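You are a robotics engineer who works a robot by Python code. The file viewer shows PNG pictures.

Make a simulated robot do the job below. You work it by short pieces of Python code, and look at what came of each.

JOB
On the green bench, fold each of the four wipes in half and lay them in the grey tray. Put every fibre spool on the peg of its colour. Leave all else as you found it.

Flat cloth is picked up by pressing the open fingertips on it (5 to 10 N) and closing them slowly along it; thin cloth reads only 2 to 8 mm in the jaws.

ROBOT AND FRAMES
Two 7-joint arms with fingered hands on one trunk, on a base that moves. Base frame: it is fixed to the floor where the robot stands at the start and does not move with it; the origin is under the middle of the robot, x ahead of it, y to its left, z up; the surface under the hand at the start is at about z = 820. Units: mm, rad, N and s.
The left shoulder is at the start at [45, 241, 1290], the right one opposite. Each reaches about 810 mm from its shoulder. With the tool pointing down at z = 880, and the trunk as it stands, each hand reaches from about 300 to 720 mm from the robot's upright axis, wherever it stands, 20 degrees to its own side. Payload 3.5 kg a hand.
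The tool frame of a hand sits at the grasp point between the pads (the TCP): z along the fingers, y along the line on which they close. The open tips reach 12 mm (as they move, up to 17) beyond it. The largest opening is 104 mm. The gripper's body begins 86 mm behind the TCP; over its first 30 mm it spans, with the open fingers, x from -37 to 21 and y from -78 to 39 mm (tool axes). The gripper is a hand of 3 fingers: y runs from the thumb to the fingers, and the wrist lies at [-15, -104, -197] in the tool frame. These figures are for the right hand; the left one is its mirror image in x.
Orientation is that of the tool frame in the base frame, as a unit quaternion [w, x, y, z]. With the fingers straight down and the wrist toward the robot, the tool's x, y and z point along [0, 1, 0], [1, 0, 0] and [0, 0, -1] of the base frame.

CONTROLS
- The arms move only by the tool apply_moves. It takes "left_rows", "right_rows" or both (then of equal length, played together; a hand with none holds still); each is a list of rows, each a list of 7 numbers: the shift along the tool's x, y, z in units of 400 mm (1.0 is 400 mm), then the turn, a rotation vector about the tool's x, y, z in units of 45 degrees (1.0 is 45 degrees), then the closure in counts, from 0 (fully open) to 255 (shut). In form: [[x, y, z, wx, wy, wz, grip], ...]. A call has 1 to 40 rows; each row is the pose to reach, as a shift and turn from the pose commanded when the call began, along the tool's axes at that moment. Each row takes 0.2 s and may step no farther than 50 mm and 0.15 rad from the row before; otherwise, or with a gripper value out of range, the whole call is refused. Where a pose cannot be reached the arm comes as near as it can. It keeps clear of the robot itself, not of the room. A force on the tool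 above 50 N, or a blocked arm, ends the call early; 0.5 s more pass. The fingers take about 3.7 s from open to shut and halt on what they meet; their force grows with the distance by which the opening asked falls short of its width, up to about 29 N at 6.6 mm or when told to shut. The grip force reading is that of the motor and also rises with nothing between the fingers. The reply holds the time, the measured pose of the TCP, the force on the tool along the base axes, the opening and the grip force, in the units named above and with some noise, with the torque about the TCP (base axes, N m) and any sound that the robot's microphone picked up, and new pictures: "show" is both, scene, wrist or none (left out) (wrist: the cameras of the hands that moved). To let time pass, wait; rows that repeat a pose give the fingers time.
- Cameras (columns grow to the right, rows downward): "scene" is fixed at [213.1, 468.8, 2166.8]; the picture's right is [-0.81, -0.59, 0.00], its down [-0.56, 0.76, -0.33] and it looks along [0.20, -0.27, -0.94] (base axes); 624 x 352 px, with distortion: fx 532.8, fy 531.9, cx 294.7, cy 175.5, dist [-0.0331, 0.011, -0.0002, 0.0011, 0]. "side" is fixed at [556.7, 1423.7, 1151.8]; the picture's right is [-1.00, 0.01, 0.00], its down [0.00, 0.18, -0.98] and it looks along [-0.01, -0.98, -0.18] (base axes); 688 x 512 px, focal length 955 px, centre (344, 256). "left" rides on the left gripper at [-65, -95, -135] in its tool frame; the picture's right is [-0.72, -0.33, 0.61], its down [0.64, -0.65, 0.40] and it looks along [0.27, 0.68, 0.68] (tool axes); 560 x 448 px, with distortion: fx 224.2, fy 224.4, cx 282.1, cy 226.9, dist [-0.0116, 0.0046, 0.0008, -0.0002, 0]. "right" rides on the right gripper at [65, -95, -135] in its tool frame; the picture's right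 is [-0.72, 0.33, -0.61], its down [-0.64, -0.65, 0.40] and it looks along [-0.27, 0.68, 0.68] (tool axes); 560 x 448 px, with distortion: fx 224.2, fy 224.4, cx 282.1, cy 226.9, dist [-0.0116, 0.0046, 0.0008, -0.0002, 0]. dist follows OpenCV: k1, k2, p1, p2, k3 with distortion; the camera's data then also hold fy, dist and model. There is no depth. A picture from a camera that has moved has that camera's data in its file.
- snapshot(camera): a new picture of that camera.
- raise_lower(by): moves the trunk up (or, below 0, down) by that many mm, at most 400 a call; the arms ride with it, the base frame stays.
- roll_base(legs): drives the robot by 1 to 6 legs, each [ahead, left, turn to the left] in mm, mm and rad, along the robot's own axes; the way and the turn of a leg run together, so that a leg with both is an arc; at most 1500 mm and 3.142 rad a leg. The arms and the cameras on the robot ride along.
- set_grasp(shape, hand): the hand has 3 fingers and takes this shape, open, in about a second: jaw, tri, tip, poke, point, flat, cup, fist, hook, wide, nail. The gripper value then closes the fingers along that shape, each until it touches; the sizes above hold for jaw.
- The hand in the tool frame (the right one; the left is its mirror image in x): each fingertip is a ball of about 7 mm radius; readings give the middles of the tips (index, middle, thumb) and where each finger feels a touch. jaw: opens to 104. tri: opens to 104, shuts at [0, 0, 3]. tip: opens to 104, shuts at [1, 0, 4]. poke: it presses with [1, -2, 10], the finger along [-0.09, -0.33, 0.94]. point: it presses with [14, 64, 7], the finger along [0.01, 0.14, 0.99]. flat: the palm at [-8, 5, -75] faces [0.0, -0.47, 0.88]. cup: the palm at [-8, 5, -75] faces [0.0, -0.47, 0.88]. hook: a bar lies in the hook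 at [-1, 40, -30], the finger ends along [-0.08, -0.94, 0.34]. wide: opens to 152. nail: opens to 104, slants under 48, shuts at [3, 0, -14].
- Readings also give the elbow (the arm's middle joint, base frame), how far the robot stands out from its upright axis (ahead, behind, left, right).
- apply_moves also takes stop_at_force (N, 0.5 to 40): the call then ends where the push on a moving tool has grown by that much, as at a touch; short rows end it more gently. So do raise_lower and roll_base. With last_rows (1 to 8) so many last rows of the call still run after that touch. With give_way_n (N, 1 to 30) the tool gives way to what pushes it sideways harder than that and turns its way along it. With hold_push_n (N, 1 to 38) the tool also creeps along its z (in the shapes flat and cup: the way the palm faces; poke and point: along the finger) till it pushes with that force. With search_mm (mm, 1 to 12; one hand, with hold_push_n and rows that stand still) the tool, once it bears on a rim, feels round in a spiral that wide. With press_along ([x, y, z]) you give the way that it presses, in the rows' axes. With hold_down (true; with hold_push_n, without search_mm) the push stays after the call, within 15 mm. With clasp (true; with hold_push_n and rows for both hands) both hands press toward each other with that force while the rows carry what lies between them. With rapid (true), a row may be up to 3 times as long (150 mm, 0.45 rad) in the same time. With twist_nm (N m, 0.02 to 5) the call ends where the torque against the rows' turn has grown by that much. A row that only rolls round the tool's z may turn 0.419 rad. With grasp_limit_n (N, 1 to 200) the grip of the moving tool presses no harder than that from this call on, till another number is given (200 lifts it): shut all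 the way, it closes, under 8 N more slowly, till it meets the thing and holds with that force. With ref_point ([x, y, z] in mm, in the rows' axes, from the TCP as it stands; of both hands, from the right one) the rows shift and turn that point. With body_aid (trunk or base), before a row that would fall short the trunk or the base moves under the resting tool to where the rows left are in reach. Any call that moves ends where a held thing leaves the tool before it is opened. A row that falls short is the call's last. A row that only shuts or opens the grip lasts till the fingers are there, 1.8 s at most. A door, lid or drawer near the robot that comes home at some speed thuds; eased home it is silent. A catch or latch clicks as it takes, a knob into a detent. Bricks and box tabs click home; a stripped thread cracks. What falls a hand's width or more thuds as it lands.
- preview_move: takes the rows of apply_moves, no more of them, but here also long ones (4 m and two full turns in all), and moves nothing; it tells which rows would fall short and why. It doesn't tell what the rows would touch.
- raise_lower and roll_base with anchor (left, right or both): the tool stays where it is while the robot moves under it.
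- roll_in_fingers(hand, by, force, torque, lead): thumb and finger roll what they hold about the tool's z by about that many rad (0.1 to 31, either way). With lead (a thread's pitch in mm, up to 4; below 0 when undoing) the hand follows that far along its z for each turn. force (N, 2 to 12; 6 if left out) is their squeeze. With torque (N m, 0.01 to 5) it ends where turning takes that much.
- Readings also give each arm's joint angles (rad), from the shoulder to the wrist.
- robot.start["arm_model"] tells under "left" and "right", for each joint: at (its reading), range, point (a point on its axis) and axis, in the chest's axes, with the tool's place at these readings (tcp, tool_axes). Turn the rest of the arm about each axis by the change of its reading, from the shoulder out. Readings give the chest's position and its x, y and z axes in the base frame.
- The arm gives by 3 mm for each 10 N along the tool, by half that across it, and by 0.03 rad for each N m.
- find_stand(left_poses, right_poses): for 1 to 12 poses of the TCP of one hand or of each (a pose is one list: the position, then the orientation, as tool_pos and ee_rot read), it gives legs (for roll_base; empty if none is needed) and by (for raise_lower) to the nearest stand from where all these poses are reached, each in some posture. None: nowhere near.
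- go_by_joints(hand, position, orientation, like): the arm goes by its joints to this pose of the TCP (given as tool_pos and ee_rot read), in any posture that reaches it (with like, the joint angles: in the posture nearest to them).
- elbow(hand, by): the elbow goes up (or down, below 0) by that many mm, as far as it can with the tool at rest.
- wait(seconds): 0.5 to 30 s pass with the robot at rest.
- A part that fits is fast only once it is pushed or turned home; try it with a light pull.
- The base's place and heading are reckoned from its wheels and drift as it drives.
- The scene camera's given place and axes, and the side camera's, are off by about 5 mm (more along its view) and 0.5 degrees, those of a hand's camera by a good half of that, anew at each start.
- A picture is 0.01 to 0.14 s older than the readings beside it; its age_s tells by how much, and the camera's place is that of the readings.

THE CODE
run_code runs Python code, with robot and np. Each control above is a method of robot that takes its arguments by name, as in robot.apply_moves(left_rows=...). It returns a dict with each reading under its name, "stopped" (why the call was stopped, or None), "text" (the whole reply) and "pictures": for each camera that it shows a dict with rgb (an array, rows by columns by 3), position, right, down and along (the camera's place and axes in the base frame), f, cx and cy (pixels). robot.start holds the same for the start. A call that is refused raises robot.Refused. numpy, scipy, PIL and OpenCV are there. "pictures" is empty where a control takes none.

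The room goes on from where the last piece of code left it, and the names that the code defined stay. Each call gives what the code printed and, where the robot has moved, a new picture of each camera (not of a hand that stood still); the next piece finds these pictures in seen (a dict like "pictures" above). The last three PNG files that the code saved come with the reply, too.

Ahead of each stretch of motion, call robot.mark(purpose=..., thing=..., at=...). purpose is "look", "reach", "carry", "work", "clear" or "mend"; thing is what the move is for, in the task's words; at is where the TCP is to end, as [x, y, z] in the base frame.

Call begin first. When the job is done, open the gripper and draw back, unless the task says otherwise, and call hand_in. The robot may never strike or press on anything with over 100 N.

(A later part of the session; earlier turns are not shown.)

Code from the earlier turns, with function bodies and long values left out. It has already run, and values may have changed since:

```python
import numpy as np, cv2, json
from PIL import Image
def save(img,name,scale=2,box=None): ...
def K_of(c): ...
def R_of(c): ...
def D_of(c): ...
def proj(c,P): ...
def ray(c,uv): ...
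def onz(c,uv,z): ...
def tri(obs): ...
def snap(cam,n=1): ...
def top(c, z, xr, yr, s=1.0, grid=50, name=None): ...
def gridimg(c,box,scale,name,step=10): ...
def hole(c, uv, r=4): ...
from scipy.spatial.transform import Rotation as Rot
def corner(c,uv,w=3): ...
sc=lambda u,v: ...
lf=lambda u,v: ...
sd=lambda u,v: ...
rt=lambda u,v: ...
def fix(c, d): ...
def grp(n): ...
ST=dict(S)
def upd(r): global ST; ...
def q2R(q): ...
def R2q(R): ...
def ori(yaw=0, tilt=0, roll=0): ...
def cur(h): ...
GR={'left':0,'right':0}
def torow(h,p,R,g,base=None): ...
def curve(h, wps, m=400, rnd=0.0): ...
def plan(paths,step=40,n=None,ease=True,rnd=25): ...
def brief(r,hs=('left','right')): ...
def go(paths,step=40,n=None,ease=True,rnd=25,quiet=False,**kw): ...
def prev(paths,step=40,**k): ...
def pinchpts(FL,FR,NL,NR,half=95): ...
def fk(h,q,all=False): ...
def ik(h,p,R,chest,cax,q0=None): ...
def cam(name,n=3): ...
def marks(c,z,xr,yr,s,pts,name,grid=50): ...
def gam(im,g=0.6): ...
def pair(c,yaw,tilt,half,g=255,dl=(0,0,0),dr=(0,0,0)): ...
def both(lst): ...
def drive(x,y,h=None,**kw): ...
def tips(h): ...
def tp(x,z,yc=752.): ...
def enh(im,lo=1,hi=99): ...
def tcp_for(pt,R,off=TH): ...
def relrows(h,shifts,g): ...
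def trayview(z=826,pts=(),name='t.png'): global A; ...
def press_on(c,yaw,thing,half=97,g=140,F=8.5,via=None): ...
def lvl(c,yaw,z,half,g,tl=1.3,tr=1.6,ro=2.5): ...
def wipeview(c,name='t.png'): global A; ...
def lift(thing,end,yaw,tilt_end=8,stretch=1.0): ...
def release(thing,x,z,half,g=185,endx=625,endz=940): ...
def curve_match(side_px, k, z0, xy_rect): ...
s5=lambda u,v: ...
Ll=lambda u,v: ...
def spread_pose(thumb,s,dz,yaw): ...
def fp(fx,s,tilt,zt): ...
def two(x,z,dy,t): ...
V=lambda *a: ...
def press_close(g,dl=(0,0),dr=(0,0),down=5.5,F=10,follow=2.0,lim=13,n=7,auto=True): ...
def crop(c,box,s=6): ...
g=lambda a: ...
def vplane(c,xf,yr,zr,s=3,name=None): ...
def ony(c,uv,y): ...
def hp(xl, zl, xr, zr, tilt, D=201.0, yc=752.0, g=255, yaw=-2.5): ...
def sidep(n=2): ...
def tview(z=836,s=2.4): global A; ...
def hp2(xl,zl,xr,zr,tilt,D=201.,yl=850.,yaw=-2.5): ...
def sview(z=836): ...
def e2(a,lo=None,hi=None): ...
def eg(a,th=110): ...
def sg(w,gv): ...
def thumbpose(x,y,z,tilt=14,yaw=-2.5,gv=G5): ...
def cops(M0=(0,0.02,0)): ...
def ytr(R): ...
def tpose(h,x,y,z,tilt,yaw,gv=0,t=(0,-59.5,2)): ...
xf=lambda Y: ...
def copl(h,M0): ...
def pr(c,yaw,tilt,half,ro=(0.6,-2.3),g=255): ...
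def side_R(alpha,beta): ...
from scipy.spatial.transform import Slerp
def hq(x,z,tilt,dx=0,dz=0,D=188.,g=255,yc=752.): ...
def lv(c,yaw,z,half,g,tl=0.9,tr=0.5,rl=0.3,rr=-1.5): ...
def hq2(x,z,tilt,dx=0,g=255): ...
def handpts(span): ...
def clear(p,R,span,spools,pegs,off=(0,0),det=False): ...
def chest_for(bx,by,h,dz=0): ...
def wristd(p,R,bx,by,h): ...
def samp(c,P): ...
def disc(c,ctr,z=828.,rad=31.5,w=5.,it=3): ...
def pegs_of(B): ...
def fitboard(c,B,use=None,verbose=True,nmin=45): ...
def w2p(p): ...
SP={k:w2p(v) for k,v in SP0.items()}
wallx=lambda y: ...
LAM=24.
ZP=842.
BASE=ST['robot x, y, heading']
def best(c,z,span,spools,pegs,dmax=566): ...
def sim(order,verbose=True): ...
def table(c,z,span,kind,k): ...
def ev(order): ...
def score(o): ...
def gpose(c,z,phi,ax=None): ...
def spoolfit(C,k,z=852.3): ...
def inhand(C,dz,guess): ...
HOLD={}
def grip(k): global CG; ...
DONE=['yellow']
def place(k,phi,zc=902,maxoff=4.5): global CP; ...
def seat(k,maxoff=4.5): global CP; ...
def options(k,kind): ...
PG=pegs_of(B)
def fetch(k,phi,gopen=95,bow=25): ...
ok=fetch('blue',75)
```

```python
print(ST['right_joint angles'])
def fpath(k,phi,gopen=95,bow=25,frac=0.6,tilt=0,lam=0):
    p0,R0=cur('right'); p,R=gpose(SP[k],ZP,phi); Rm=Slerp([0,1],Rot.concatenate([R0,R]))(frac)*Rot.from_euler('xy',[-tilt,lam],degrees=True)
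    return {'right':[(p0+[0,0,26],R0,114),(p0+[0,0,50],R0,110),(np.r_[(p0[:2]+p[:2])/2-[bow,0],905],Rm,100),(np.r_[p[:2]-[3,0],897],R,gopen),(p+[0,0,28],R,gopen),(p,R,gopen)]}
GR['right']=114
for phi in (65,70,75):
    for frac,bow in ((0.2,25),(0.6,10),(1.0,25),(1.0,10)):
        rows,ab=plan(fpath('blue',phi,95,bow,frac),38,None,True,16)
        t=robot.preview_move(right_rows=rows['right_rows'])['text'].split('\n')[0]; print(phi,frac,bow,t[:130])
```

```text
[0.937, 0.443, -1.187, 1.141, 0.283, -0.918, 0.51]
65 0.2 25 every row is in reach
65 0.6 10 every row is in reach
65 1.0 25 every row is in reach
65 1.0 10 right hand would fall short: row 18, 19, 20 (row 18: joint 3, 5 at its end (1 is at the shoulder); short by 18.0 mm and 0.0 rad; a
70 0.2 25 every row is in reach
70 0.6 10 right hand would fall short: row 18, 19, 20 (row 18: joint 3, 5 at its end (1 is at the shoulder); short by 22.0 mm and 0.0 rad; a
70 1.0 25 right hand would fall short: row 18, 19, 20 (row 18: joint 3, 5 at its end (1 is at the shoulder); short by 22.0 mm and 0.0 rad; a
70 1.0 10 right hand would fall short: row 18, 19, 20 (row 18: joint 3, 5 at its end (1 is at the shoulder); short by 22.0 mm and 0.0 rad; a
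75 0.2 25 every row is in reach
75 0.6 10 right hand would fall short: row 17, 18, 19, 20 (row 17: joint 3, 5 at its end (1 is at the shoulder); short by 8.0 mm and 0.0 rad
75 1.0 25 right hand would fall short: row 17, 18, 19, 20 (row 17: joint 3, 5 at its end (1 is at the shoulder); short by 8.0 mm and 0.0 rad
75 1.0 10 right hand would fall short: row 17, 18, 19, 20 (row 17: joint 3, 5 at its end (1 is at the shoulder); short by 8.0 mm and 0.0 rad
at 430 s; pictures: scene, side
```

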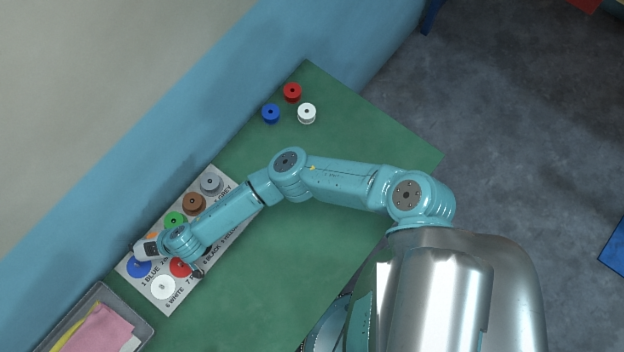

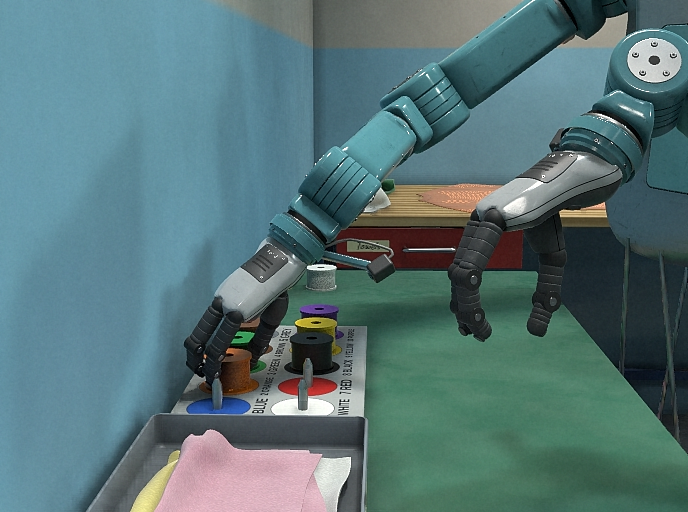

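```python
def fetch2(k,phi,frac=0.15,bow=28,gopen=97):
    p0,R0=cur('right'); p,R=gpose(SP[k],ZP,phi)
    robot.mark(purpose='clear',thing=DONE[-1]+' fibre spool',at=list(map(float,p0+[0,0,50])))
    r=upd(robot.apply_moves(right_rows=[[0,0,0,0,0,0,114]])); GR['right']=114
    if r['stopped']: brief(r,['right']); return False
    W=fpath(k,phi,gopen,bow,frac)
    if 'short' in robot.preview_move(**plan(W,38,None,True,16)[0])['text']: print('whole path short'); return False
    W={'right':W['right'][:3]+[(np.r_[p[:2]-[5,0],897],R,gopen),(np.r_[p[:2]-[2,0],880],R,gopen)]}
    rows,ab=plan(W,38,None,True,16)
    if 'short' in robot.preview_move(**rows)['text']: print('short'); return False
    sp={j:(SP[j],852.5) for j in SP if j not in DONE and j!=k}; sp.update({j:(PG[j],860.5) for j in DONE[:-1]})
    cl=[clear(a[0],a[1],121-0.42*a[2],sp,{j:PG[j] for j in PG if j not in DONE}) for a in ab['right']]; print('least room',min(cl),'end',cl[-1])
    if min(cl)[0]<4: return False
    robot.mark(purpose='reach',thing=k+' fibre spool',at=list(map(float,p)))
    r=upd(robot.apply_moves(**rows)); GR['right']=gopen; brief(r,['right']); print('aimed',p.round(1),ytr(cur('right')[1]),ST['right_joint angles'])
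    if r['stopped']: return False
    C=cam('right',3); o,o2=spoolfit(C,k)
    if o is not None and o[2]>70 and np.linalg.norm(o[0]-SP[k])<5: SP[k]=o[0]
    Image.fromarray(C['rgb']).save('b.png')
    return True
def down(k,phi,gopen=97):
    p,R=gpose(SP[k],ZP,phi); W={'right':[(p+[0,0,25],R,gopen),(p,R,gopen)]}
    rows,ab=plan(W,20,None,True,8); t=robot.preview_move(**rows)['text']
    if 'short' in t: print(t); return False
    r=upd(robot.apply_moves(**rows)); brief(r,['right']); print(ST['right_joint angles'])
    if r['stopped'] or np.linalg.norm(ST['right_contact_force'])>3: return False
    return grip(k)
print(fetch2('blue',72))
```

```text
least room (np.float64(8.7), 'wall') end (np.float64(16.0), 'wall')
t 435.9 stopped None base [20.3, 295.8, 0.573]
  right [649.0, -38.5, 880.8] F [-0.6, 0.8, -0.2] open 63.8 gf 0.0 tips [[7.2, 38.7, 4.2], [-11.4, 39.2, 4.4], [0.3, -40.4, 2.9]] elb [386.0, -112.0, 1291.0]
  > right joints allow a turn about the tool's z of: [0.175, -0.698]
aimed [649.8 -38.  842. ] [ 7.201e+01  3.000e-02 -2.384e+01] [-0.702, 1.698, -0.288, 1.361, 0.635, 0.428, 0.298]
blue was [653.8 -37.2] hole (array([652.4, -36. ]), np.float64(6.3), np.int64(90)) rim (array([651.9, -36.2]), np.float64(25.3), np.int64(77))
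True
at 436 s; pictures: scene, right, side, b.png
```

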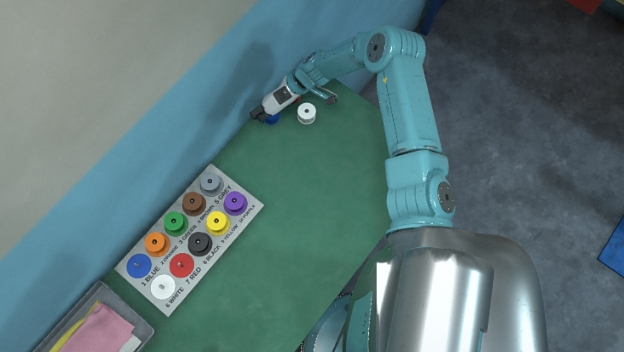

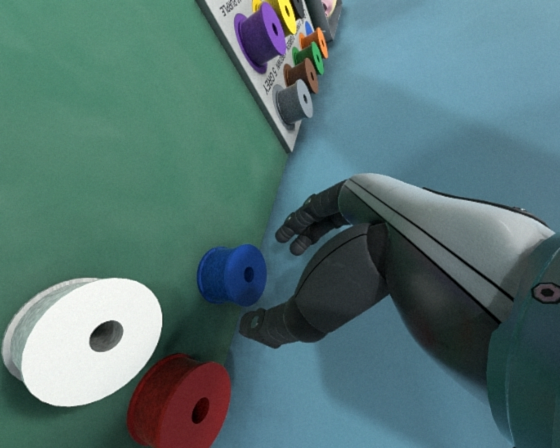

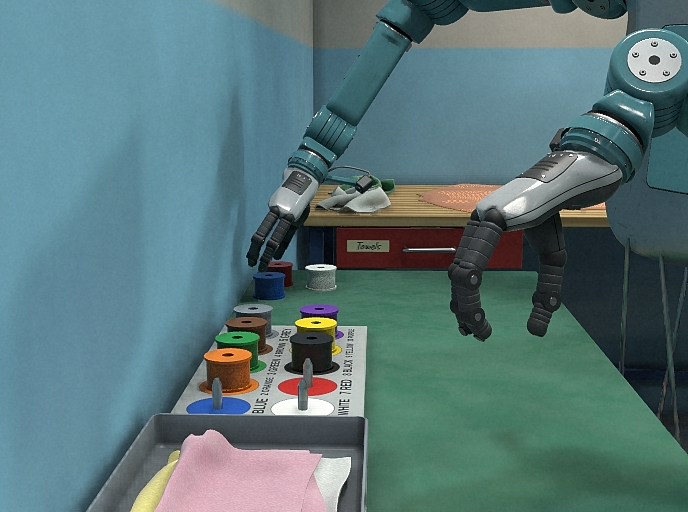

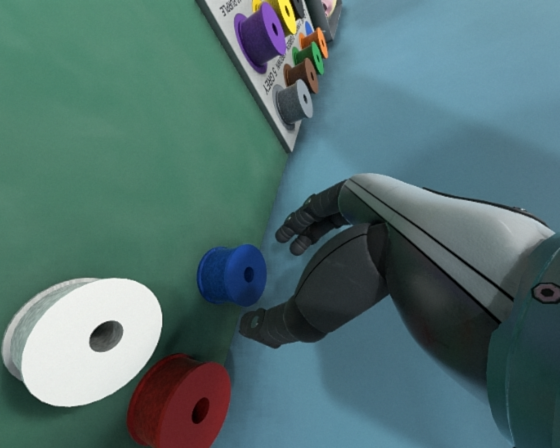

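```python
ok=down('blue',72); print(ok)
if ok and HOLD['top'] is not None and np.linalg.norm(HOLD['top']-[-7.8,2,-8])<3: print(place('blue',54))
print(ST['right_joint angles'])
```

```text
t 437.5 stopped None base [20.3, 295.8, 0.573]
  right [648.2, -36.0, 841.5] F [0.0, 0.2, -0.2] open 63.8 gf 0.1 tips [[7.2, 38.7, 4.2], [-11.4, 39.2, 4.4], [0.3, -40.4, 2.9]] elb [350.0, -129.0, 1219.0]
  > right joints allow a turn about the tool's z of: [5.585, -3.84]
[-0.321, 1.391, -0.36, 1.248, -0.244, 0.389, 0.864]
t 439.2 stopped None base [20.3, 295.8, 0.573]
  right [648.3, -36.3, 841.7] F [-0.3, 0.1, 0.1] open 41.0 gf 7.6 tips [[5.9, 27.4, 4.5], [-10.8, 25.7, 4.6], [-0.2, -31.0, 3.2]] elb [350.0, -130.0, 1220.0]
  > right joints allow a turn about the tool's z of: [5.585, -3.84]
[[6.3, 22.0, 4.9], [-10.4, 21.2, 2.9], [-0.8, -24.7, 2.8]]
hole (array([652.4, -35.9]), 6.2, 90) rim (array([652.1, -35.8]), 25.2, 38)
top in tool [-7.8  1.6 -8.2]
   white [573.1 -96.3] -> [572.1 -95.1]
True
right hand would fall short: row 17, 18, 19, 20, 21, 22 (row 17: joint 5, 7 at its end (1 is at the shoulder); short by 23.0 mm and 0.035 rad; another posture of the arm reaches the last pose; with body_aid the robot looks for a place from which the rows are in reach)
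right fingertips at the last pose, as now bent (base frame): [[684.0, 523.0, 881.0], [697.0, 514.0, 888.0], [655.0, 474.0, 884.0]]
False
[-0.323, 1.393, -0.36, 1.248, -0.241, 0.387, 0.864]
at 439 s; pictures: scene, right, side, a.png
```

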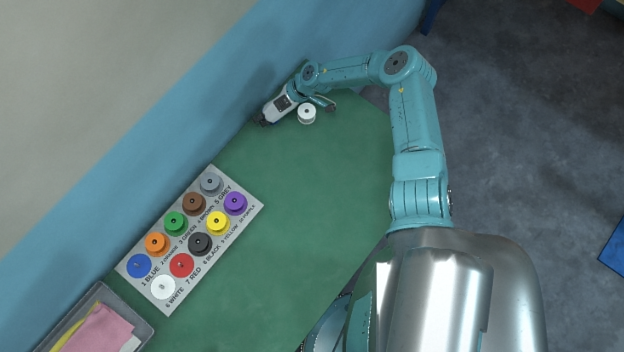

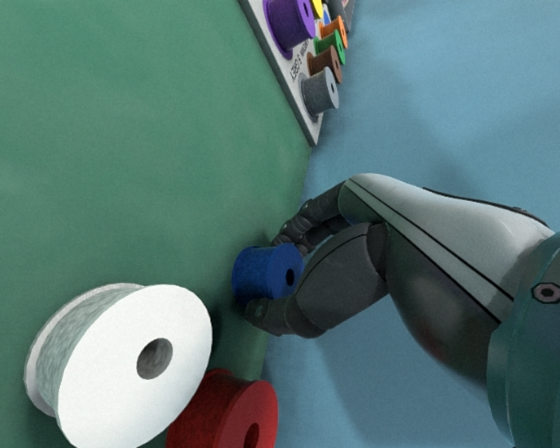

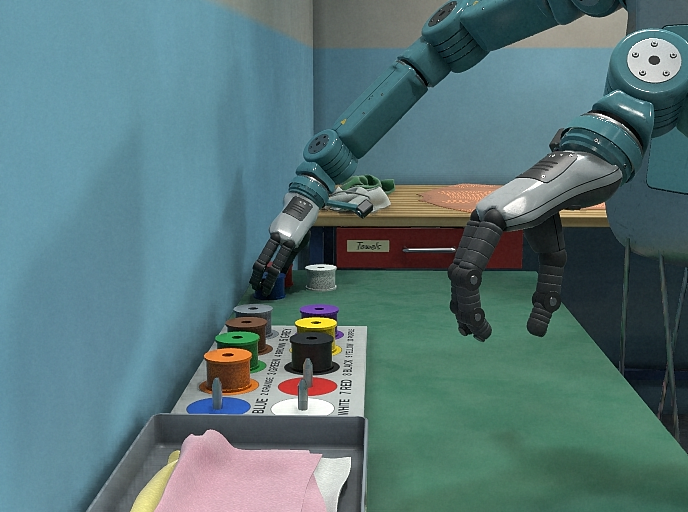

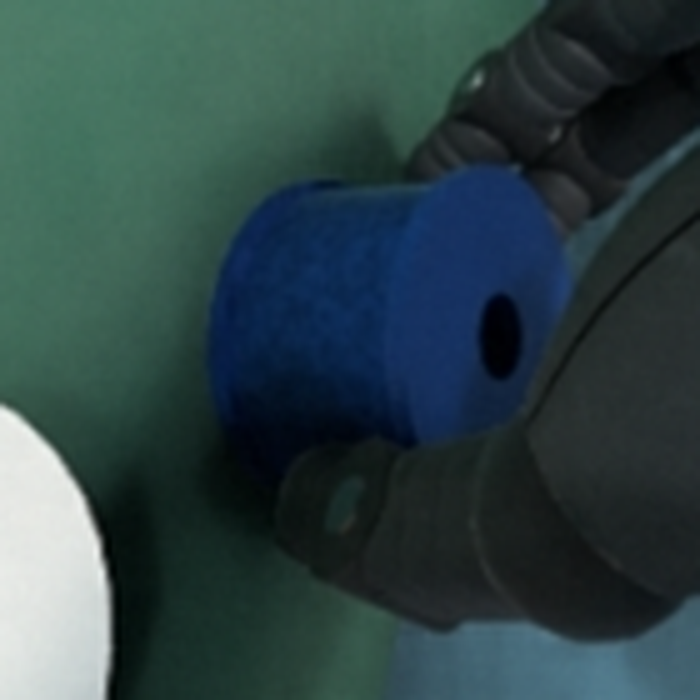

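```python
def cpath(k,phi,f,bow,phim,zc=903,lam=0):
    p0,R0=cur('right'); R=ori(phi,0,-LAM); xy=PG[k]-R.apply(HOLD['top'])[:2]; zs=860.3-HOLD['dz']
    u=(p0[:2]-xy); u/=np.linalg.norm(u); m=p0[:2]+(xy-p0[:2])*f-[bow,0]
    return {'right':[(p0+[0,0,28],R0,255),(np.r_[p0[:2]-[3,0],zc-8],R0,255),(np.r_[m,zc+3],ori(phim,0,-LAM-lam),255),(np.r_[xy+u*25-[3,0],zc],R,255),(np.r_[xy,zs+39],R,255)]}
for f,bow in((0.25,25),(0.25,50),(0.45,30),(0.45,60)):
    for phim in(40,50,60,72):
        rows,ab=plan(cpath('blue',54,f,bow,phim),36,None,True,14)
        t=robot.preview_move(**rows)['text'].split('\n')[0]; print(f,bow,phim,len(rows['right_rows']),t[:100])
```

```text
0.25 25 40 24 every row is in reach
0.25 25 50 22 every row is in reach
0.25 25 60 22 every row is in reach
0.25 25 72 22 right hand would fall short: row 17, 18, 19, 20, 21, 22 (row 17: joint 5, 7 at its end (1 is at the 
0.25 50 40 24 every row is in reach
0.25 50 50 23 every row is in reach
0.25 50 60 23 every row is in reach
0.25 50 72 23 every row is in reach
0.45 30 40 22 every row is in reach
0.45 30 50 22 every row is in reach
0.45 30 60 22 every row is in reach
0.45 30 72 22 right hand would fall short: row 17, 18, 19, 20, 21, 22 (row 17: joint 5, 7 at its end (1 is at the 
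0.45 60 40 23 every row is in reach
0.45 60 50 23 every row is in reach
0.45 60 60 23 every row is in reach
0.45 60 72 23 every row is in reach
at 439 s; pictures: scene, side
```

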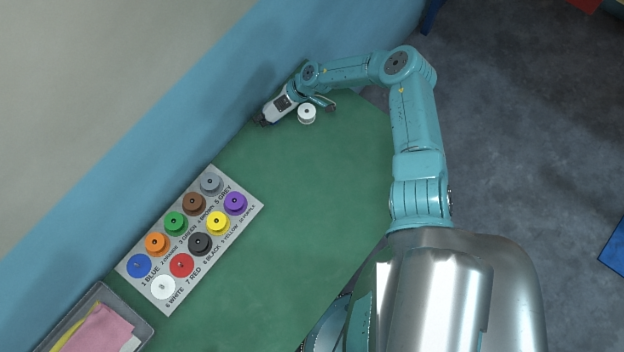

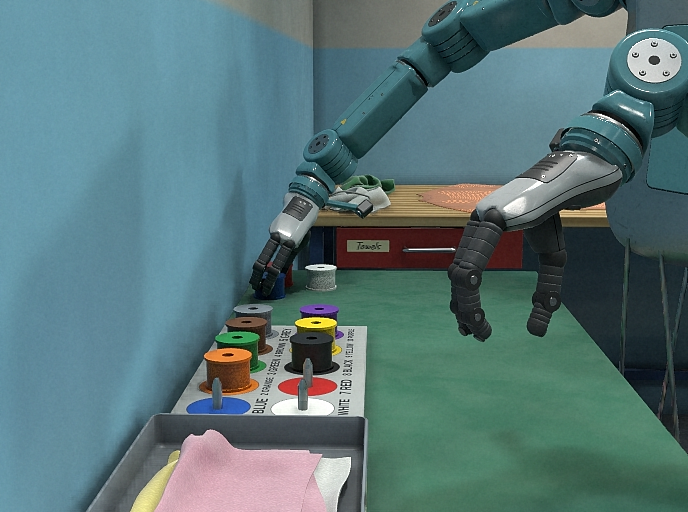

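```python
def place2(k,phi,f=0.3,bow=42,phim=50):
    W=cpath(k,phi,f,bow,phim); rows,ab=plan(W,36,None,True,14); pe,R=W['right'][-1][:2]; ps=pe-[0,0,39]
    t=robot.preview_move(**rows)['text']
    if 'short' in t: print(t); return False
    sp={j:(SP[j],852.5) for j in SP if j not in DONE and j!=k}; sp.update({j:(PG[j],860.5) for j in DONE})
    pg={j:PG[j] for j in PG if j not in DONE and j!=k}
    cl=[clear(a[0],a[1],60,sp,pg) for a in ab['right']]; cs=clear(ps,R,73,sp,pg); print('least room',min(cl),'at the seat',cs,'wrist',wristd(ps,R,*BASE))
    if min(cl)[0]<5 or cs[0]<3: return False
    robot.mark(purpose='carry',thing=k+' fibre spool',at=list(map(float,ps)))
    r=upd(robot.apply_moves(**rows)); brief(r,['right']); print(ST['right_joint angles'])
    if r['stopped']: return False
    t=robot.preview_move(right_rows=relrows('right',[(0,0,-20),(0,0,-39)],255))['text']
    if 'short' in t: print(t); return False
    return seat(k)
print(place2('blue',54))
```

```text
least room (np.float64(14.9), 'wall') at the seat (np.float64(11.8), 's_orange') wrist 560.8281927039221
t 445.6 stopped None base [20.3, 295.8, 0.573]
  right [671.9, 499.6, 887.1] F [-0.6, -0.8, -0.5] open 41.3 gf 8.1 tips [[6.6, 25.8, 4.4], [-10.8, 25.7, 4.6], [-0.2, -31.0, 3.2]] elb [431.0, 211.0, 1131.0]
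  > right joints allow a turn about the tool's z of: [0.873, -0.698]
[1.047, 0.262, -1.155, 0.948, 0.354, -0.915, 0.351]
hole (array([675.4, 499. ]), 6.3, 90) rim (array([675.1, 499.1]), 25.0, 45)
top [-7.3  1.5 -8.4] disc (array([678. , 499.3]), np.float64(32.2), np.int64(70)) model [677.1 498.8] refit [677.7 499.1]
off [-2.6 -0.4]
t 447.6 stopped None base [20.3, 295.8, 0.573]
  right [674.9, 500.3, 851.6] F [-0.4, -0.6, 2.6] open 41.3 gf 8.4 tips [[6.6, 25.8, 4.4], [-10.8, 25.7, 4.6], [-0.2, -31.0, 3.2]] elb [418.0, 229.0, 1124.0]
  > right joints allow a turn about the tool's z of: [0.698, -0.349]
True
at 448 s; pictures: scene, right, side, a.png
```

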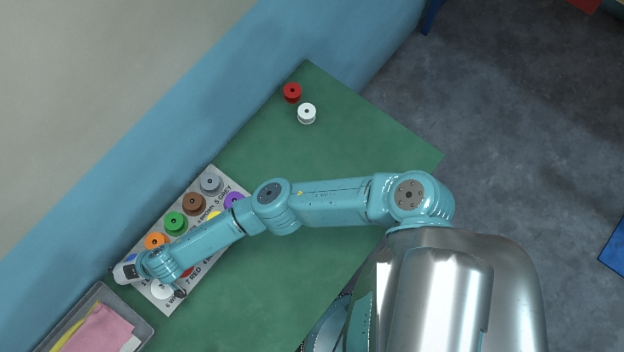

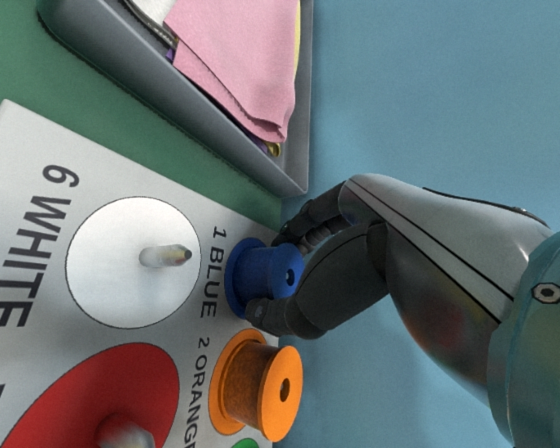

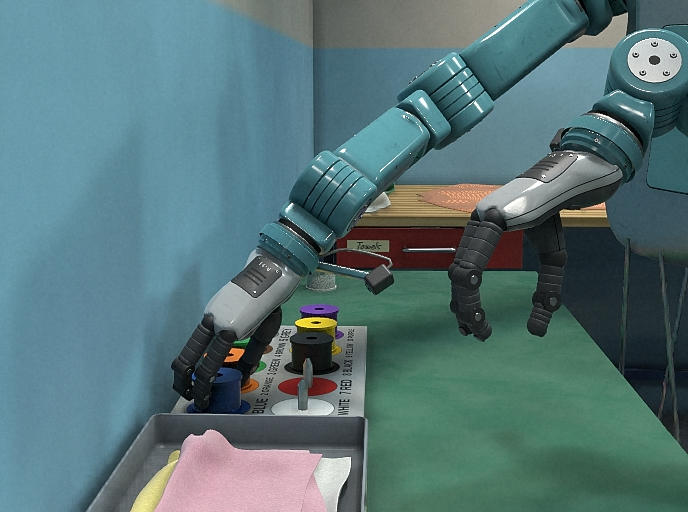

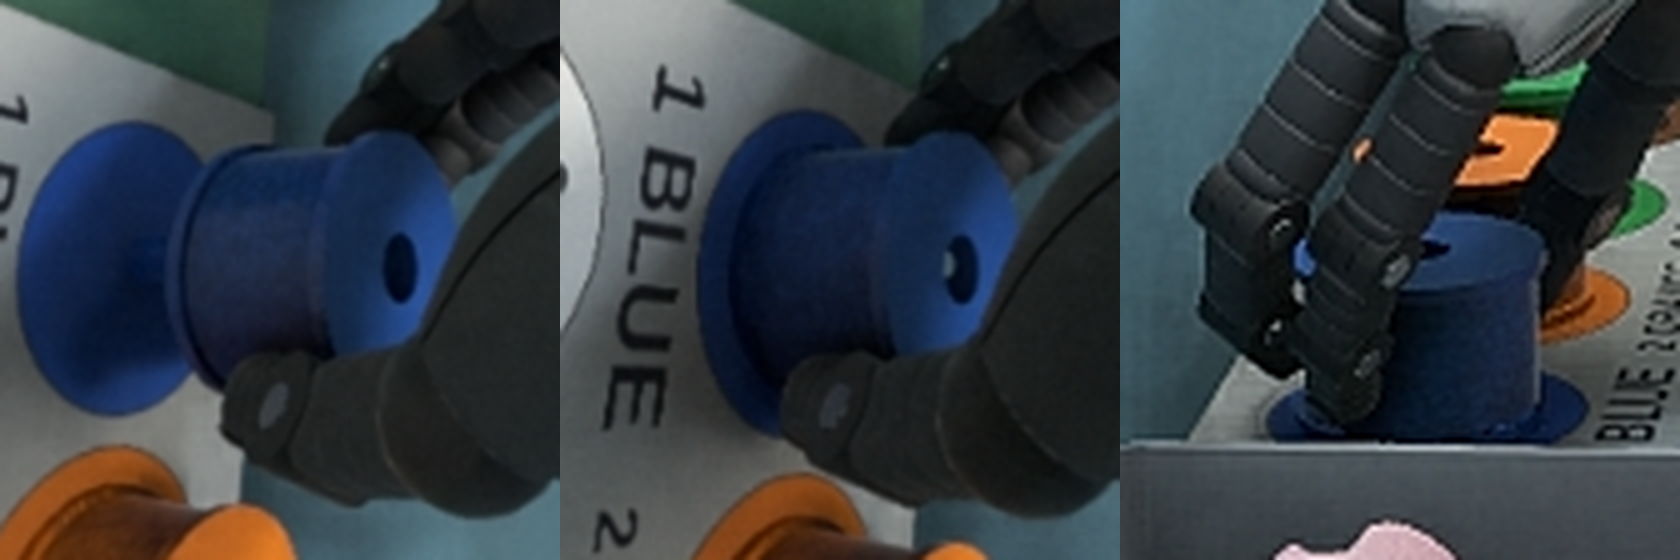

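```python
SP['red']=np.array([643.2,-125.8]); SP['white']=np.array([572.5,-95.7])
options('red','pick'); options('red','put'); options('white','put')
GR['right']=114
for phi in (60,65,70):
    for frac,bow in ((-0.3,30),(0.15,28),(0.15,50),(0.6,40)):
        p0,R0=cur('right'); p,R=gpose(SP['red'],ZP,phi)
        if frac<0: continue
        rows,ab=plan(fpath('red',phi,97,bow,frac),38,None,True,16)
        t=robot.preview_move(**rows)['text'].split('\n')[0]; print(phi,frac,bow,t[:110])
```

```text
red pick 50:6w 55:9w 60:12w 65:15w 70:18w 75:21w 80:24w
red put 0:6 5:6 10:7 15:9 20:11 25:14 30:17 35:20 40:16 45:12 50:9 55:6 60:5 65:4
white put 15:9 20:11 25:14 30:17 35:20 40:23 45:26 50:29 55:31 60:28 65:26 70:23 75:19 80:16 85:13 90:10
60 0.15 28 every row is in reach
60 0.15 50 every row is in reach
60 0.6 40 every row is in reach
65 0.15 28 every row is in reach
65 0.15 50 every row is in reach
65 0.6 40 every row is in reach
70 0.15 28 every row is in reach
70 0.15 50 every row is in reach
70 0.6 40 every row is in reach
at 448 s; pictures: scene, side
```

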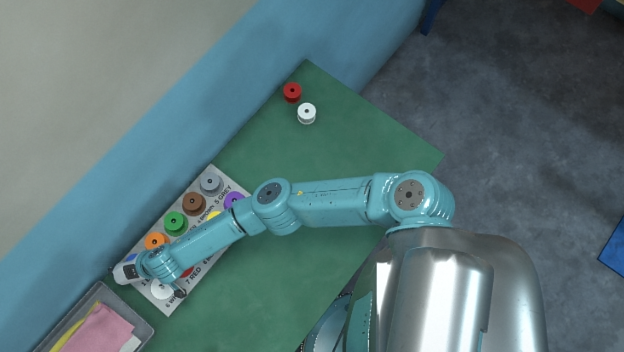

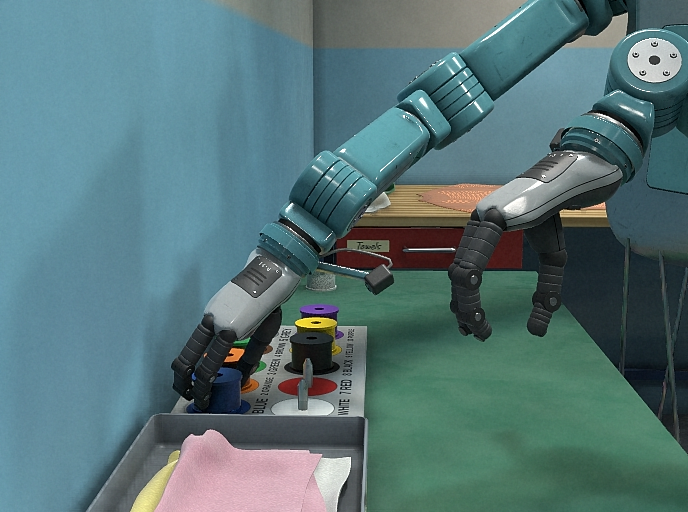

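```python
ok=fetch2('red',63,frac=0.15,bow=35); print(ok)
if ok and abs(ST['right_joint angles'][4])<2.3:
    ok=down('red',63); print(ok)
    if ok:
        for f,bow,phim in((0.25,20,45),(0.3,30,40),(0.3,30,50),(0.3,15,55),(0.45,30,45)):
            rows,ab=plan(cpath('red',36,f,bow,phim),36,None,True,14)
            t=robot.preview_move(**rows)['text'].split('\n')[0]; print(f,bow,phim,len(rows['right_rows']),t[:100])
```

```text
least room (np.float64(10.8), 'wall') end (np.float64(16.2), 'wall')
t 454.7 stopped None base [20.3, 295.8, 0.573]
  right [635.4, -126.1, 880.7] F [-0.6, -0.1, 0.1] open 63.6 gf 0.1 tips [[5.9, 39.1, 3.6], [-11.8, 38.4, 4.0], [-0.3, -39.2, 3.5]] elb [334.0, -147.0, 1264.0]
  > right joints allow a turn about the tool's z of: [0.175, -4.014]
aimed [ 639.2 -126.   842. ] [ 62.94   0.07 -23.97] [1.724, 1.702, -2.548, 1.218, 0.157, 0.461, 0.66]
red was [ 643.2 -125.8] hole (array([ 643.5, -125.1]), np.float64(6.2), np.int64(90)) rim (array([ 643.1, -125.1]), np.float64(25.0), np.int64(83))
True
t 455.9 stopped None base [20.3, 295.8, 0.573]
  right [639.9, -125.1, 841.8] F [-0.1, -0.3, 0.3] open 63.6 gf 0.0 tips [[5.9, 39.1, 3.6], [-11.8, 38.4, 4.0], [-0.3, -39.2, 3.5]] elb [384.0, -111.0, 1253.0]
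  > right joints allow a turn about the tool's z of: [1.396, -4.189]
[1.367, 1.461, -2.573, 1.072, 0.888, 0.606, 0.209]
t 457.4 stopped None base [20.3, 295.8, 0.573]
  right [640.0, -125.0, 841.8] F [-0.3, -0.1, 0.3] open 42.0 gf 8.3 tips [[5.0, 28.5, 3.7], [-11.3, 26.8, 3.6], [0.0, -29.0, 2.9]] elb [384.0, -111.0, 1253.0]
  > right joints allow a turn about the tool's z of: [1.396, -4.189]
[[6.3, 23.9, 4.1], [-9.9, 21.7, 3.2], [0.0, -23.4, 3.3]]
hole (array([ 643.7, -123.4]), 6.3, 90) rim (array([ 643.6, -123.3]), 25.1, 51)
top in tool [-6.7  3.1 -8.5]
   white [572.5 -95.7] -> [572.7 -95. ]
True
0.25 20 45 23 every row is in reach
0.3 30 40 23 every row is in reach
0.3 30 50 23 every row is in reach
0.3 15 55 23 every row is in reach
0.45 30 45 23 every row is in reach
at 457 s; pictures: scene, right, side, b.png, a.png
```

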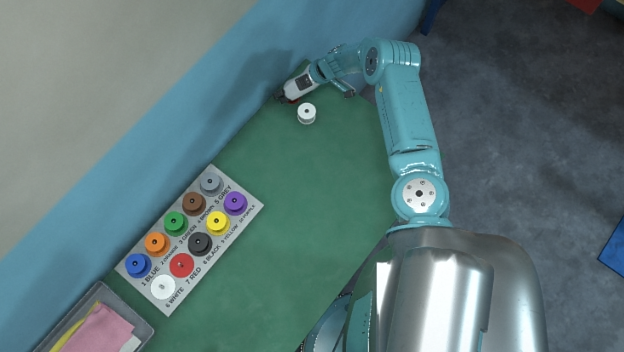

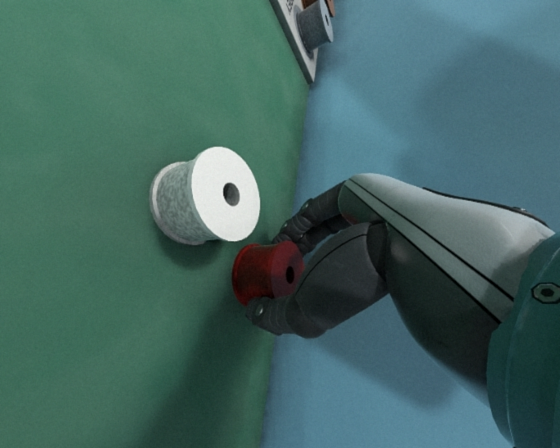

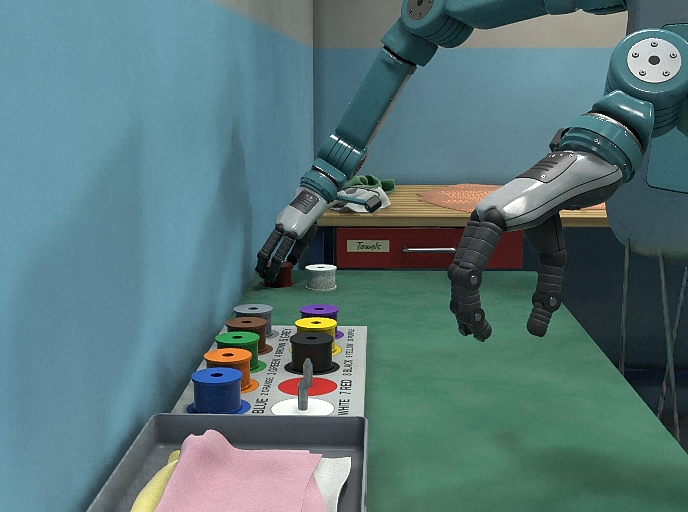

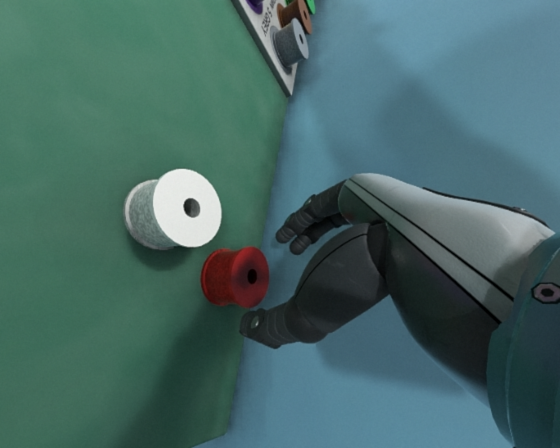

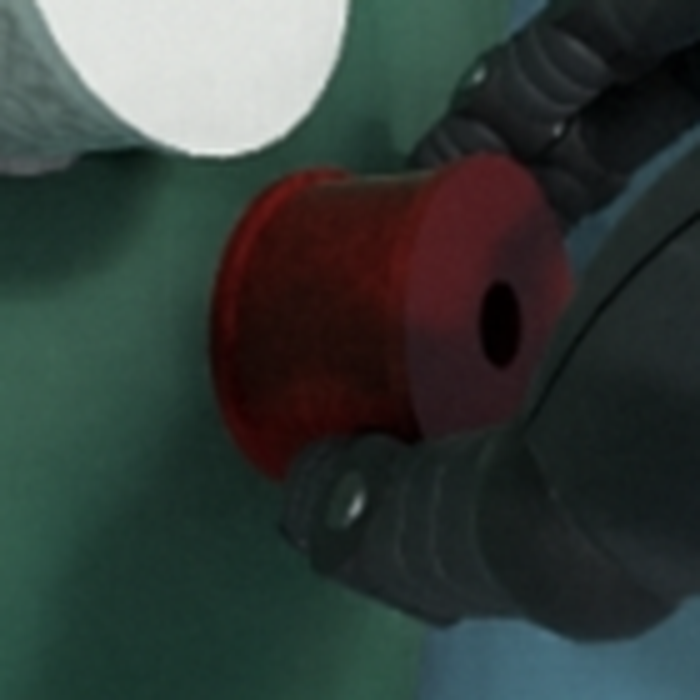

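```python
print(place2('red',36,0.3,18,48))
```

```text
least room (np.float64(16.8), 'wall') at the seat (np.float64(19.6), 'p_white') wrist 484.82637493800013
t 462.5 stopped None base [20.3, 295.8, 0.573]
  right [584.8, 434.7, 890.0] F [0.2, -0.7, -0.3] open 41.0 gf 8.7 tips [[5.9, 27.0, 4.2], [-11.3, 26.8, 3.6], [0.1, -30.1, 3.6]] elb [466.0, 165.0, 1175.0]
  > right joints allow a turn about the tool's z of: [1.396, -1.745]
[1.236, 0.468, -1.7, 1.503, 0.433, -1.326, 1.148]
hole (array([587.2, 434.3]), 6.2, 90) rim (array([587. , 435.2]), 24.7, 53)
top [-5.8  1.7 -8.9] disc (array([589.5, 433.9]), np.float64(32.0), np.int64(72)) model [589.4 434.4] refit [589.7 433.9]
off [-2.3  0.5]
t 464.4 stopped None base [20.3, 295.8, 0.573]
  right [587.2, 434.4, 851.8] F [0.5, -0.2, 1.1] open 41.0 gf 8.0 tips [[5.9, 27.0, 4.2], [-11.3, 26.8, 3.6], [0.1, -30.1, 3.6]] elb [455.0, 172.0, 1155.0]
  > right joints allow a turn about the tool's z of: [1.222, -1.571]
True
at 464 s; pictures: scene, right, side, a.png
```

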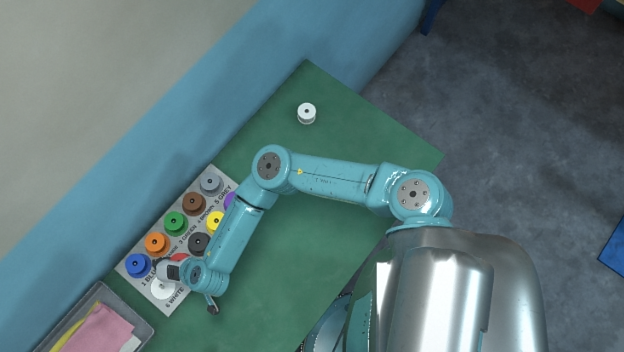

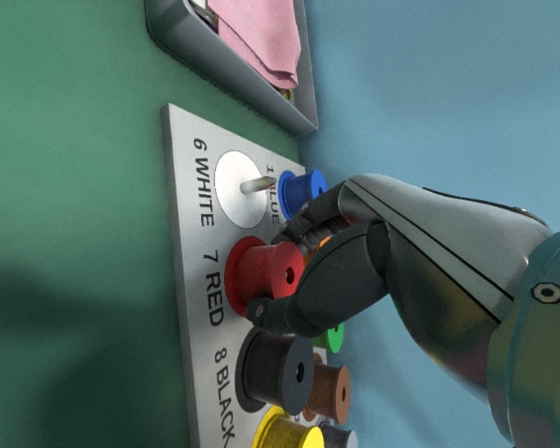

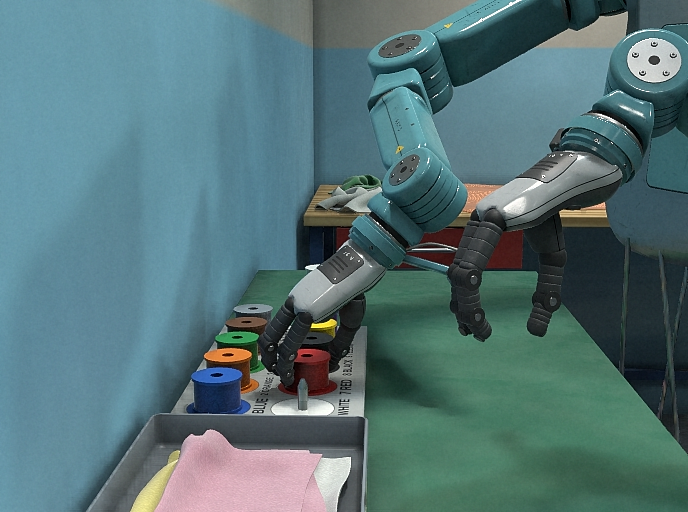

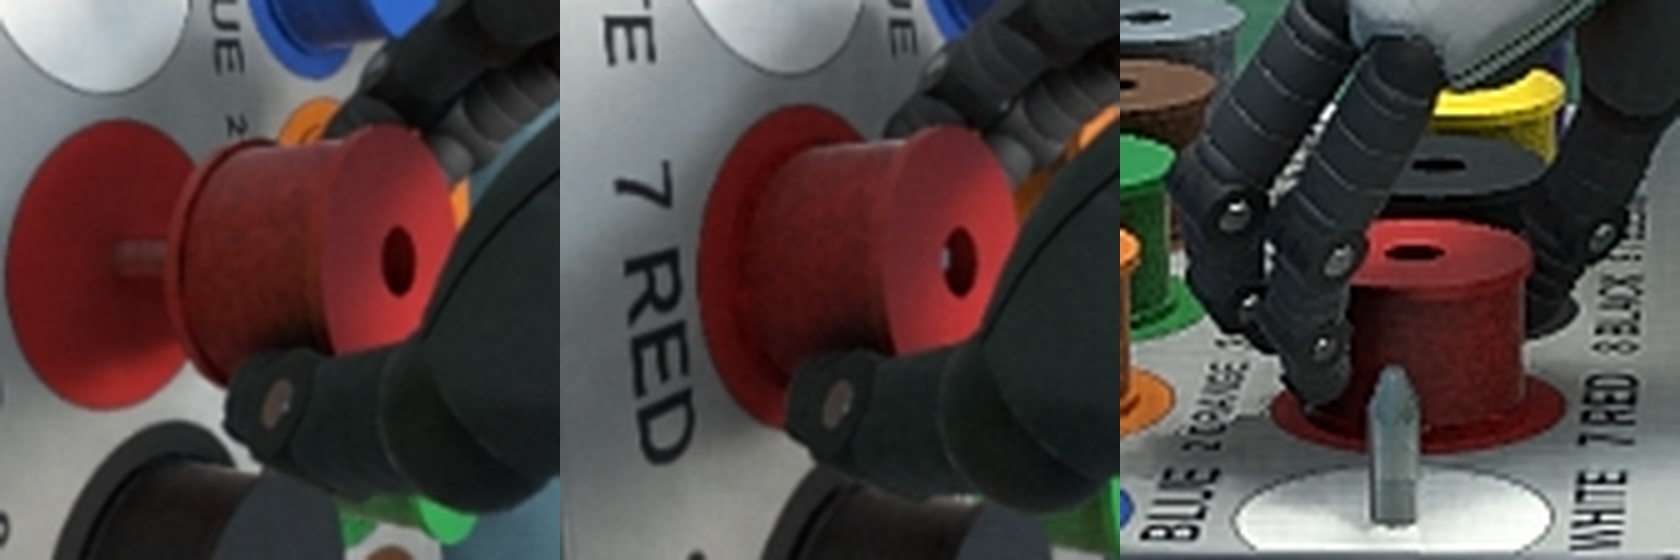

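```python
options('white','pick'); options('white','put')
ok=fetch('white',36,bow=0); print(ok)
if ok and HOLD['top'] is not None and np.linalg.norm(HOLD['top']-[-7.8,2,-8])<3: print(place2('white',38,0.4,0,37))
```

```text
white pick 0:54w 5:55w 10:57w 15:59w 20:62w 25:64w 30:67w 35:69w 40:72w 45:75w 50:78w 55:81w 60:85w 65:88w 70:91w 75:94w 80:97w 85:100w 90:103w
white put 15:9 20:11 25:14 30:17 35:20 40:20 45:17 50:14 55:11 60:8 65:5
least room (np.float64(19.6), 's_orange') end (np.float64(69.5), 'wall')
t 470.5 stopped None base [20.3, 295.8, 0.573]
  right [568.3, -93.4, 841.4] F [0.0, -0.1, 0.0] open 64.2 gf 0.0 tips [[6.4, 39.3, 4.5], [-11.6, 39.0, 4.3], [-0.3, -40.1, 3.3]] elb [325.0, -152.0, 1276.0]
  > right joints allow a turn about the tool's z of: [2.094, -4.712]
aimed [569.  -93.3 842. ]
t 472.3 stopped None base [20.3, 295.8, 0.573]
  right [568.4, -93.1, 841.4] F [0.2, 0.1, -0.2] open 40.4 gf 7.9 tips [[6.4, 25.9, 4.5], [-10.8, 26.3, 4.2], [-0.1, -30.2, 2.8]] elb [325.0, -152.0, 1276.0]
  > right joints allow a turn about the tool's z of: [2.094, -4.712]
[[3.3, 22.4, 5.4], [-10.9, 20.3, 3.4], [0.1, -25.7, 3.3]]
hole (array([573. , -97.1]), 6.3, 77) rim (array([573.2, -96.8]), 25.0, 48)
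top in tool [-9.8  1.3 -7.6]
True
least room (np.float64(30.0), 's_red') at the seat (np.float64(24.2), 's_blue') wrist 533.3170758238183
t 477.5 stopped None base [20.3, 295.8, 0.573]
  right [590.7, 507.5, 888.8] F [0.0, -0.4, -0.6] open 40.6 gf 7.8 tips [[6.4, 25.9, 4.5], [-10.7, 25.5, 4.7], [-0.1, -30.2, 2.8]] elb [438.0, 230.0, 1156.1]
  > right joints allow a turn about the tool's z of: [0.873, -1.222]
[1.185, 0.23, -1.562, 1.171, 0.408, -1.269, 0.986]
hole (array([595.7, 503.3]), 6.1, 87) rim (array([596.2, 503.2]), 25.3, 44)
top [-10.3   1.4  -7.4] disc (array([594.1, 503.2]), np.float64(31.2), np.int64(78)) model [593.4 503.7] refit [594.2 502.7]
off [1.6 0. ]
t 479.5 stopped None base [20.3, 295.8, 0.573]
  right [589.1, 507.7, 851.0] F [-0.1, -0.4, 1.0] open 40.8 gf 8.1 tips [[6.4, 25.9, 4.5], [-10.7, 25.5, 4.7], [-1.4, -31.1, 3.8]] elb [424.0, 240.0, 1141.9]
  > right joints allow a turn about the tool's z of: [0.698, -1.222]
True
at 480 s; pictures: scene, right, side, a.png
```

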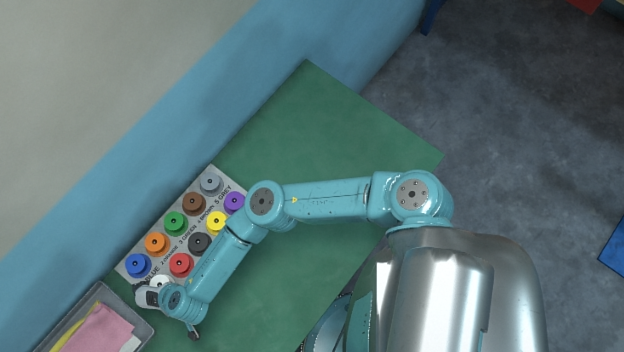

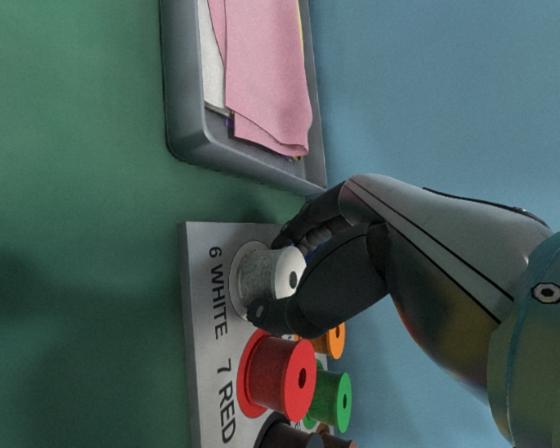

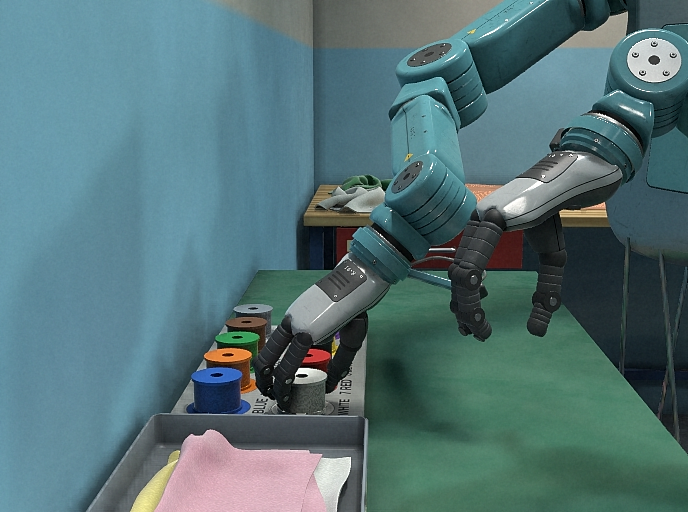

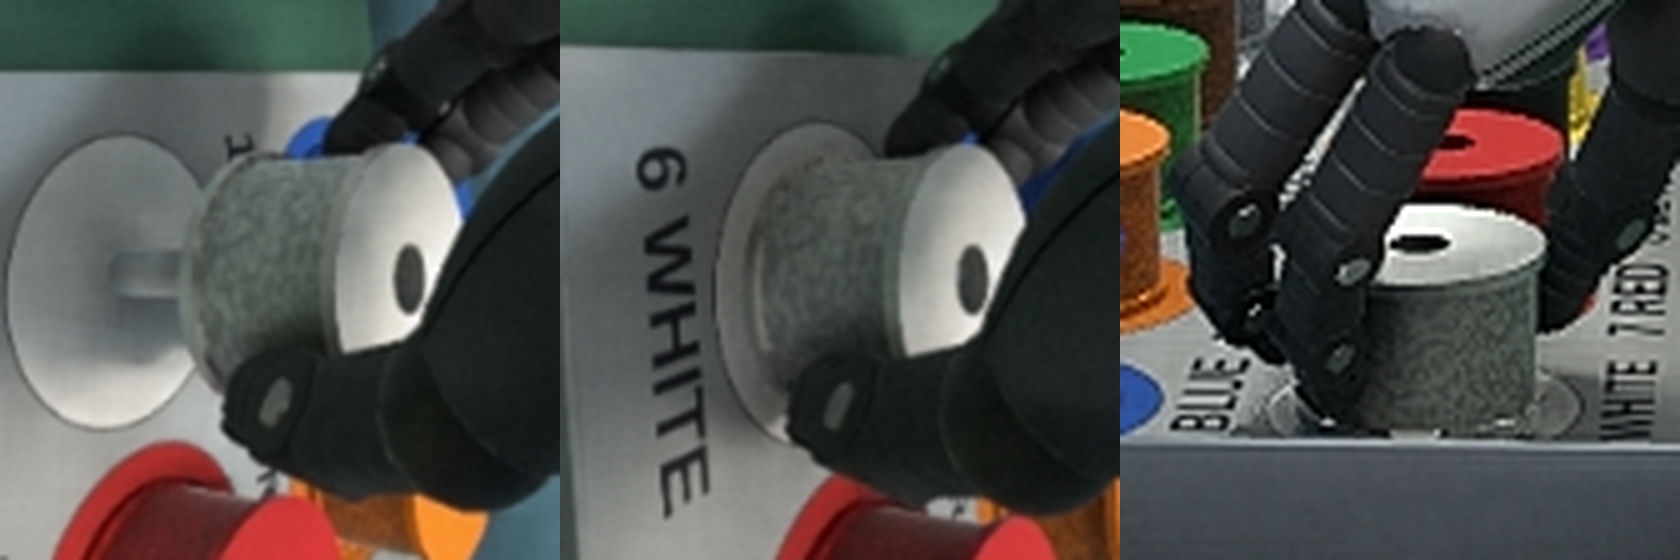

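```python
p0,R0=cur('right'); pl,Rl=cur('left'); endp=[470.,430.,985.]
robot.mark(purpose='clear',thing='white fibre spool',at=endp)
GR['right']=114
W={'right':[(p0+[0,0,26],R0,114),(p0+[0,0,55],R0,100),(endp,ori(25,4,-8),0)],'left':[(pl,Rl,132),(pl,Rl,100),(pl,Rl,0)]}
rows,ab=plan(W,32,None,True,16); t=robot.preview_move(**rows)['text']; print(t)
if 'short' not in t:
    r=upd(robot.apply_moves(right_rows=[[0,0,0,0,0,0,114]])); brief(r,['right'])
    rows,ab=plan(W,32,None,True,16)
    r=upd(robot.apply_moves(**rows)); brief(r); GR.update(left=0,right=0)
    A={k:cam(k,3) for k in('left','right')}; S=cam('side',3); SC=cam('scene',5)
    Image.fromarray(np.hstack([crop(SC,(40,150,280,352),4),np.array(Image.fromarray(crop(S,(120,290,390,512),4)).resize((983,808)))])).save('a.png')
    Image.fromarray(g(np.hstack([A['left']['rgb'],A['right']['rgb']]))).resize((1680,672),Image.LANCZOS).save('b.png')
    for k in PG:
        o=disc(A['right'],PG[k],860.8,6.3,3.5); print(k,None if o is None else ((o[0]-PG[k]).round(1),round(o[1],1),o[2]))
```

```text
every row is in reach
left fingertips at the last pose, as now bent (base frame): [[460.0, 699.0, 965.0], [452.0, 714.0, 966.0], [401.0, 673.0, 958.0]]
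right fingertips at the last pose, as now bent (base frame): [[492.0, 446.0, 982.0], [499.0, 431.0, 984.0], [444.0, 416.0, 980.0]]
t 480.9 stopped None base [20.3, 295.8, 0.573]
  right [589.1, 507.5, 850.6] F [0.0, -0.3, 0.3] open 56.6 gf 0.0 tips [[6.6, 36.0, 4.3], [-11.6, 36.2, 4.4], [0.0, -37.0, 3.0]] elb [424.0, 240.0, 1141.9]
  > right joints allow a turn about the tool's z of: [0.698, -1.222]
t 483.4 stopped None base [20.3, 295.8, 0.573]
  left [429.3, 687.2, 965.0] F [-0.5, 0.4, -0.6] open 98.3 gf 0.1 tips [[-6.0, 57.3, 3.6], [11.0, 59.6, 4.0], [0.1, -60.2, 1.6]] elb [49.0, 719.0, 1091.0]
  right [469.8, 429.5, 985.1] F [-0.1, 0.3, 0.3] open 104.0 gf 0.1 tips [[6.7, 57.6, 3.3], [-11.0, 59.2, 3.4], [0.3, -58.3, 2.7]] elb [465.0, 132.0, 1163.0]
  > left joints allow a turn about the tool's z of: [2.269, -2.094]
  > right joints allow a turn about the tool's z of: [1.396, -4.363]
blue (array([1.7, 0.3]), np.float64(5.9), np.int64(80))
orange (array([ 1.6, -1. ]), np.float64(5.9), np.int64(85))
green (array([0.2, 4.8]), np.float64(7.1), np.int64(49))
brown None
grey (array([ 1.4, -2.3]), np.float64(6.1), np.int64(82))
white (array([ 1.2, -0. ]), np.float64(5.9), np.int64(90))
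red (array([ 0.8, -1. ]), np.float64(6.0), np.int64(89))
black (array([ 0.5, -0.9]), np.float64(6.0), np.int64(81))
yellow (array([ 0.8, -0.3]), np.float64(7.3), np.int64(58))
purple (array([-0.1, -2.7]), np.float64(6.1), np.int64(88))
at 483 s; pictures: scene, right, left, side, a.png, b.png
```

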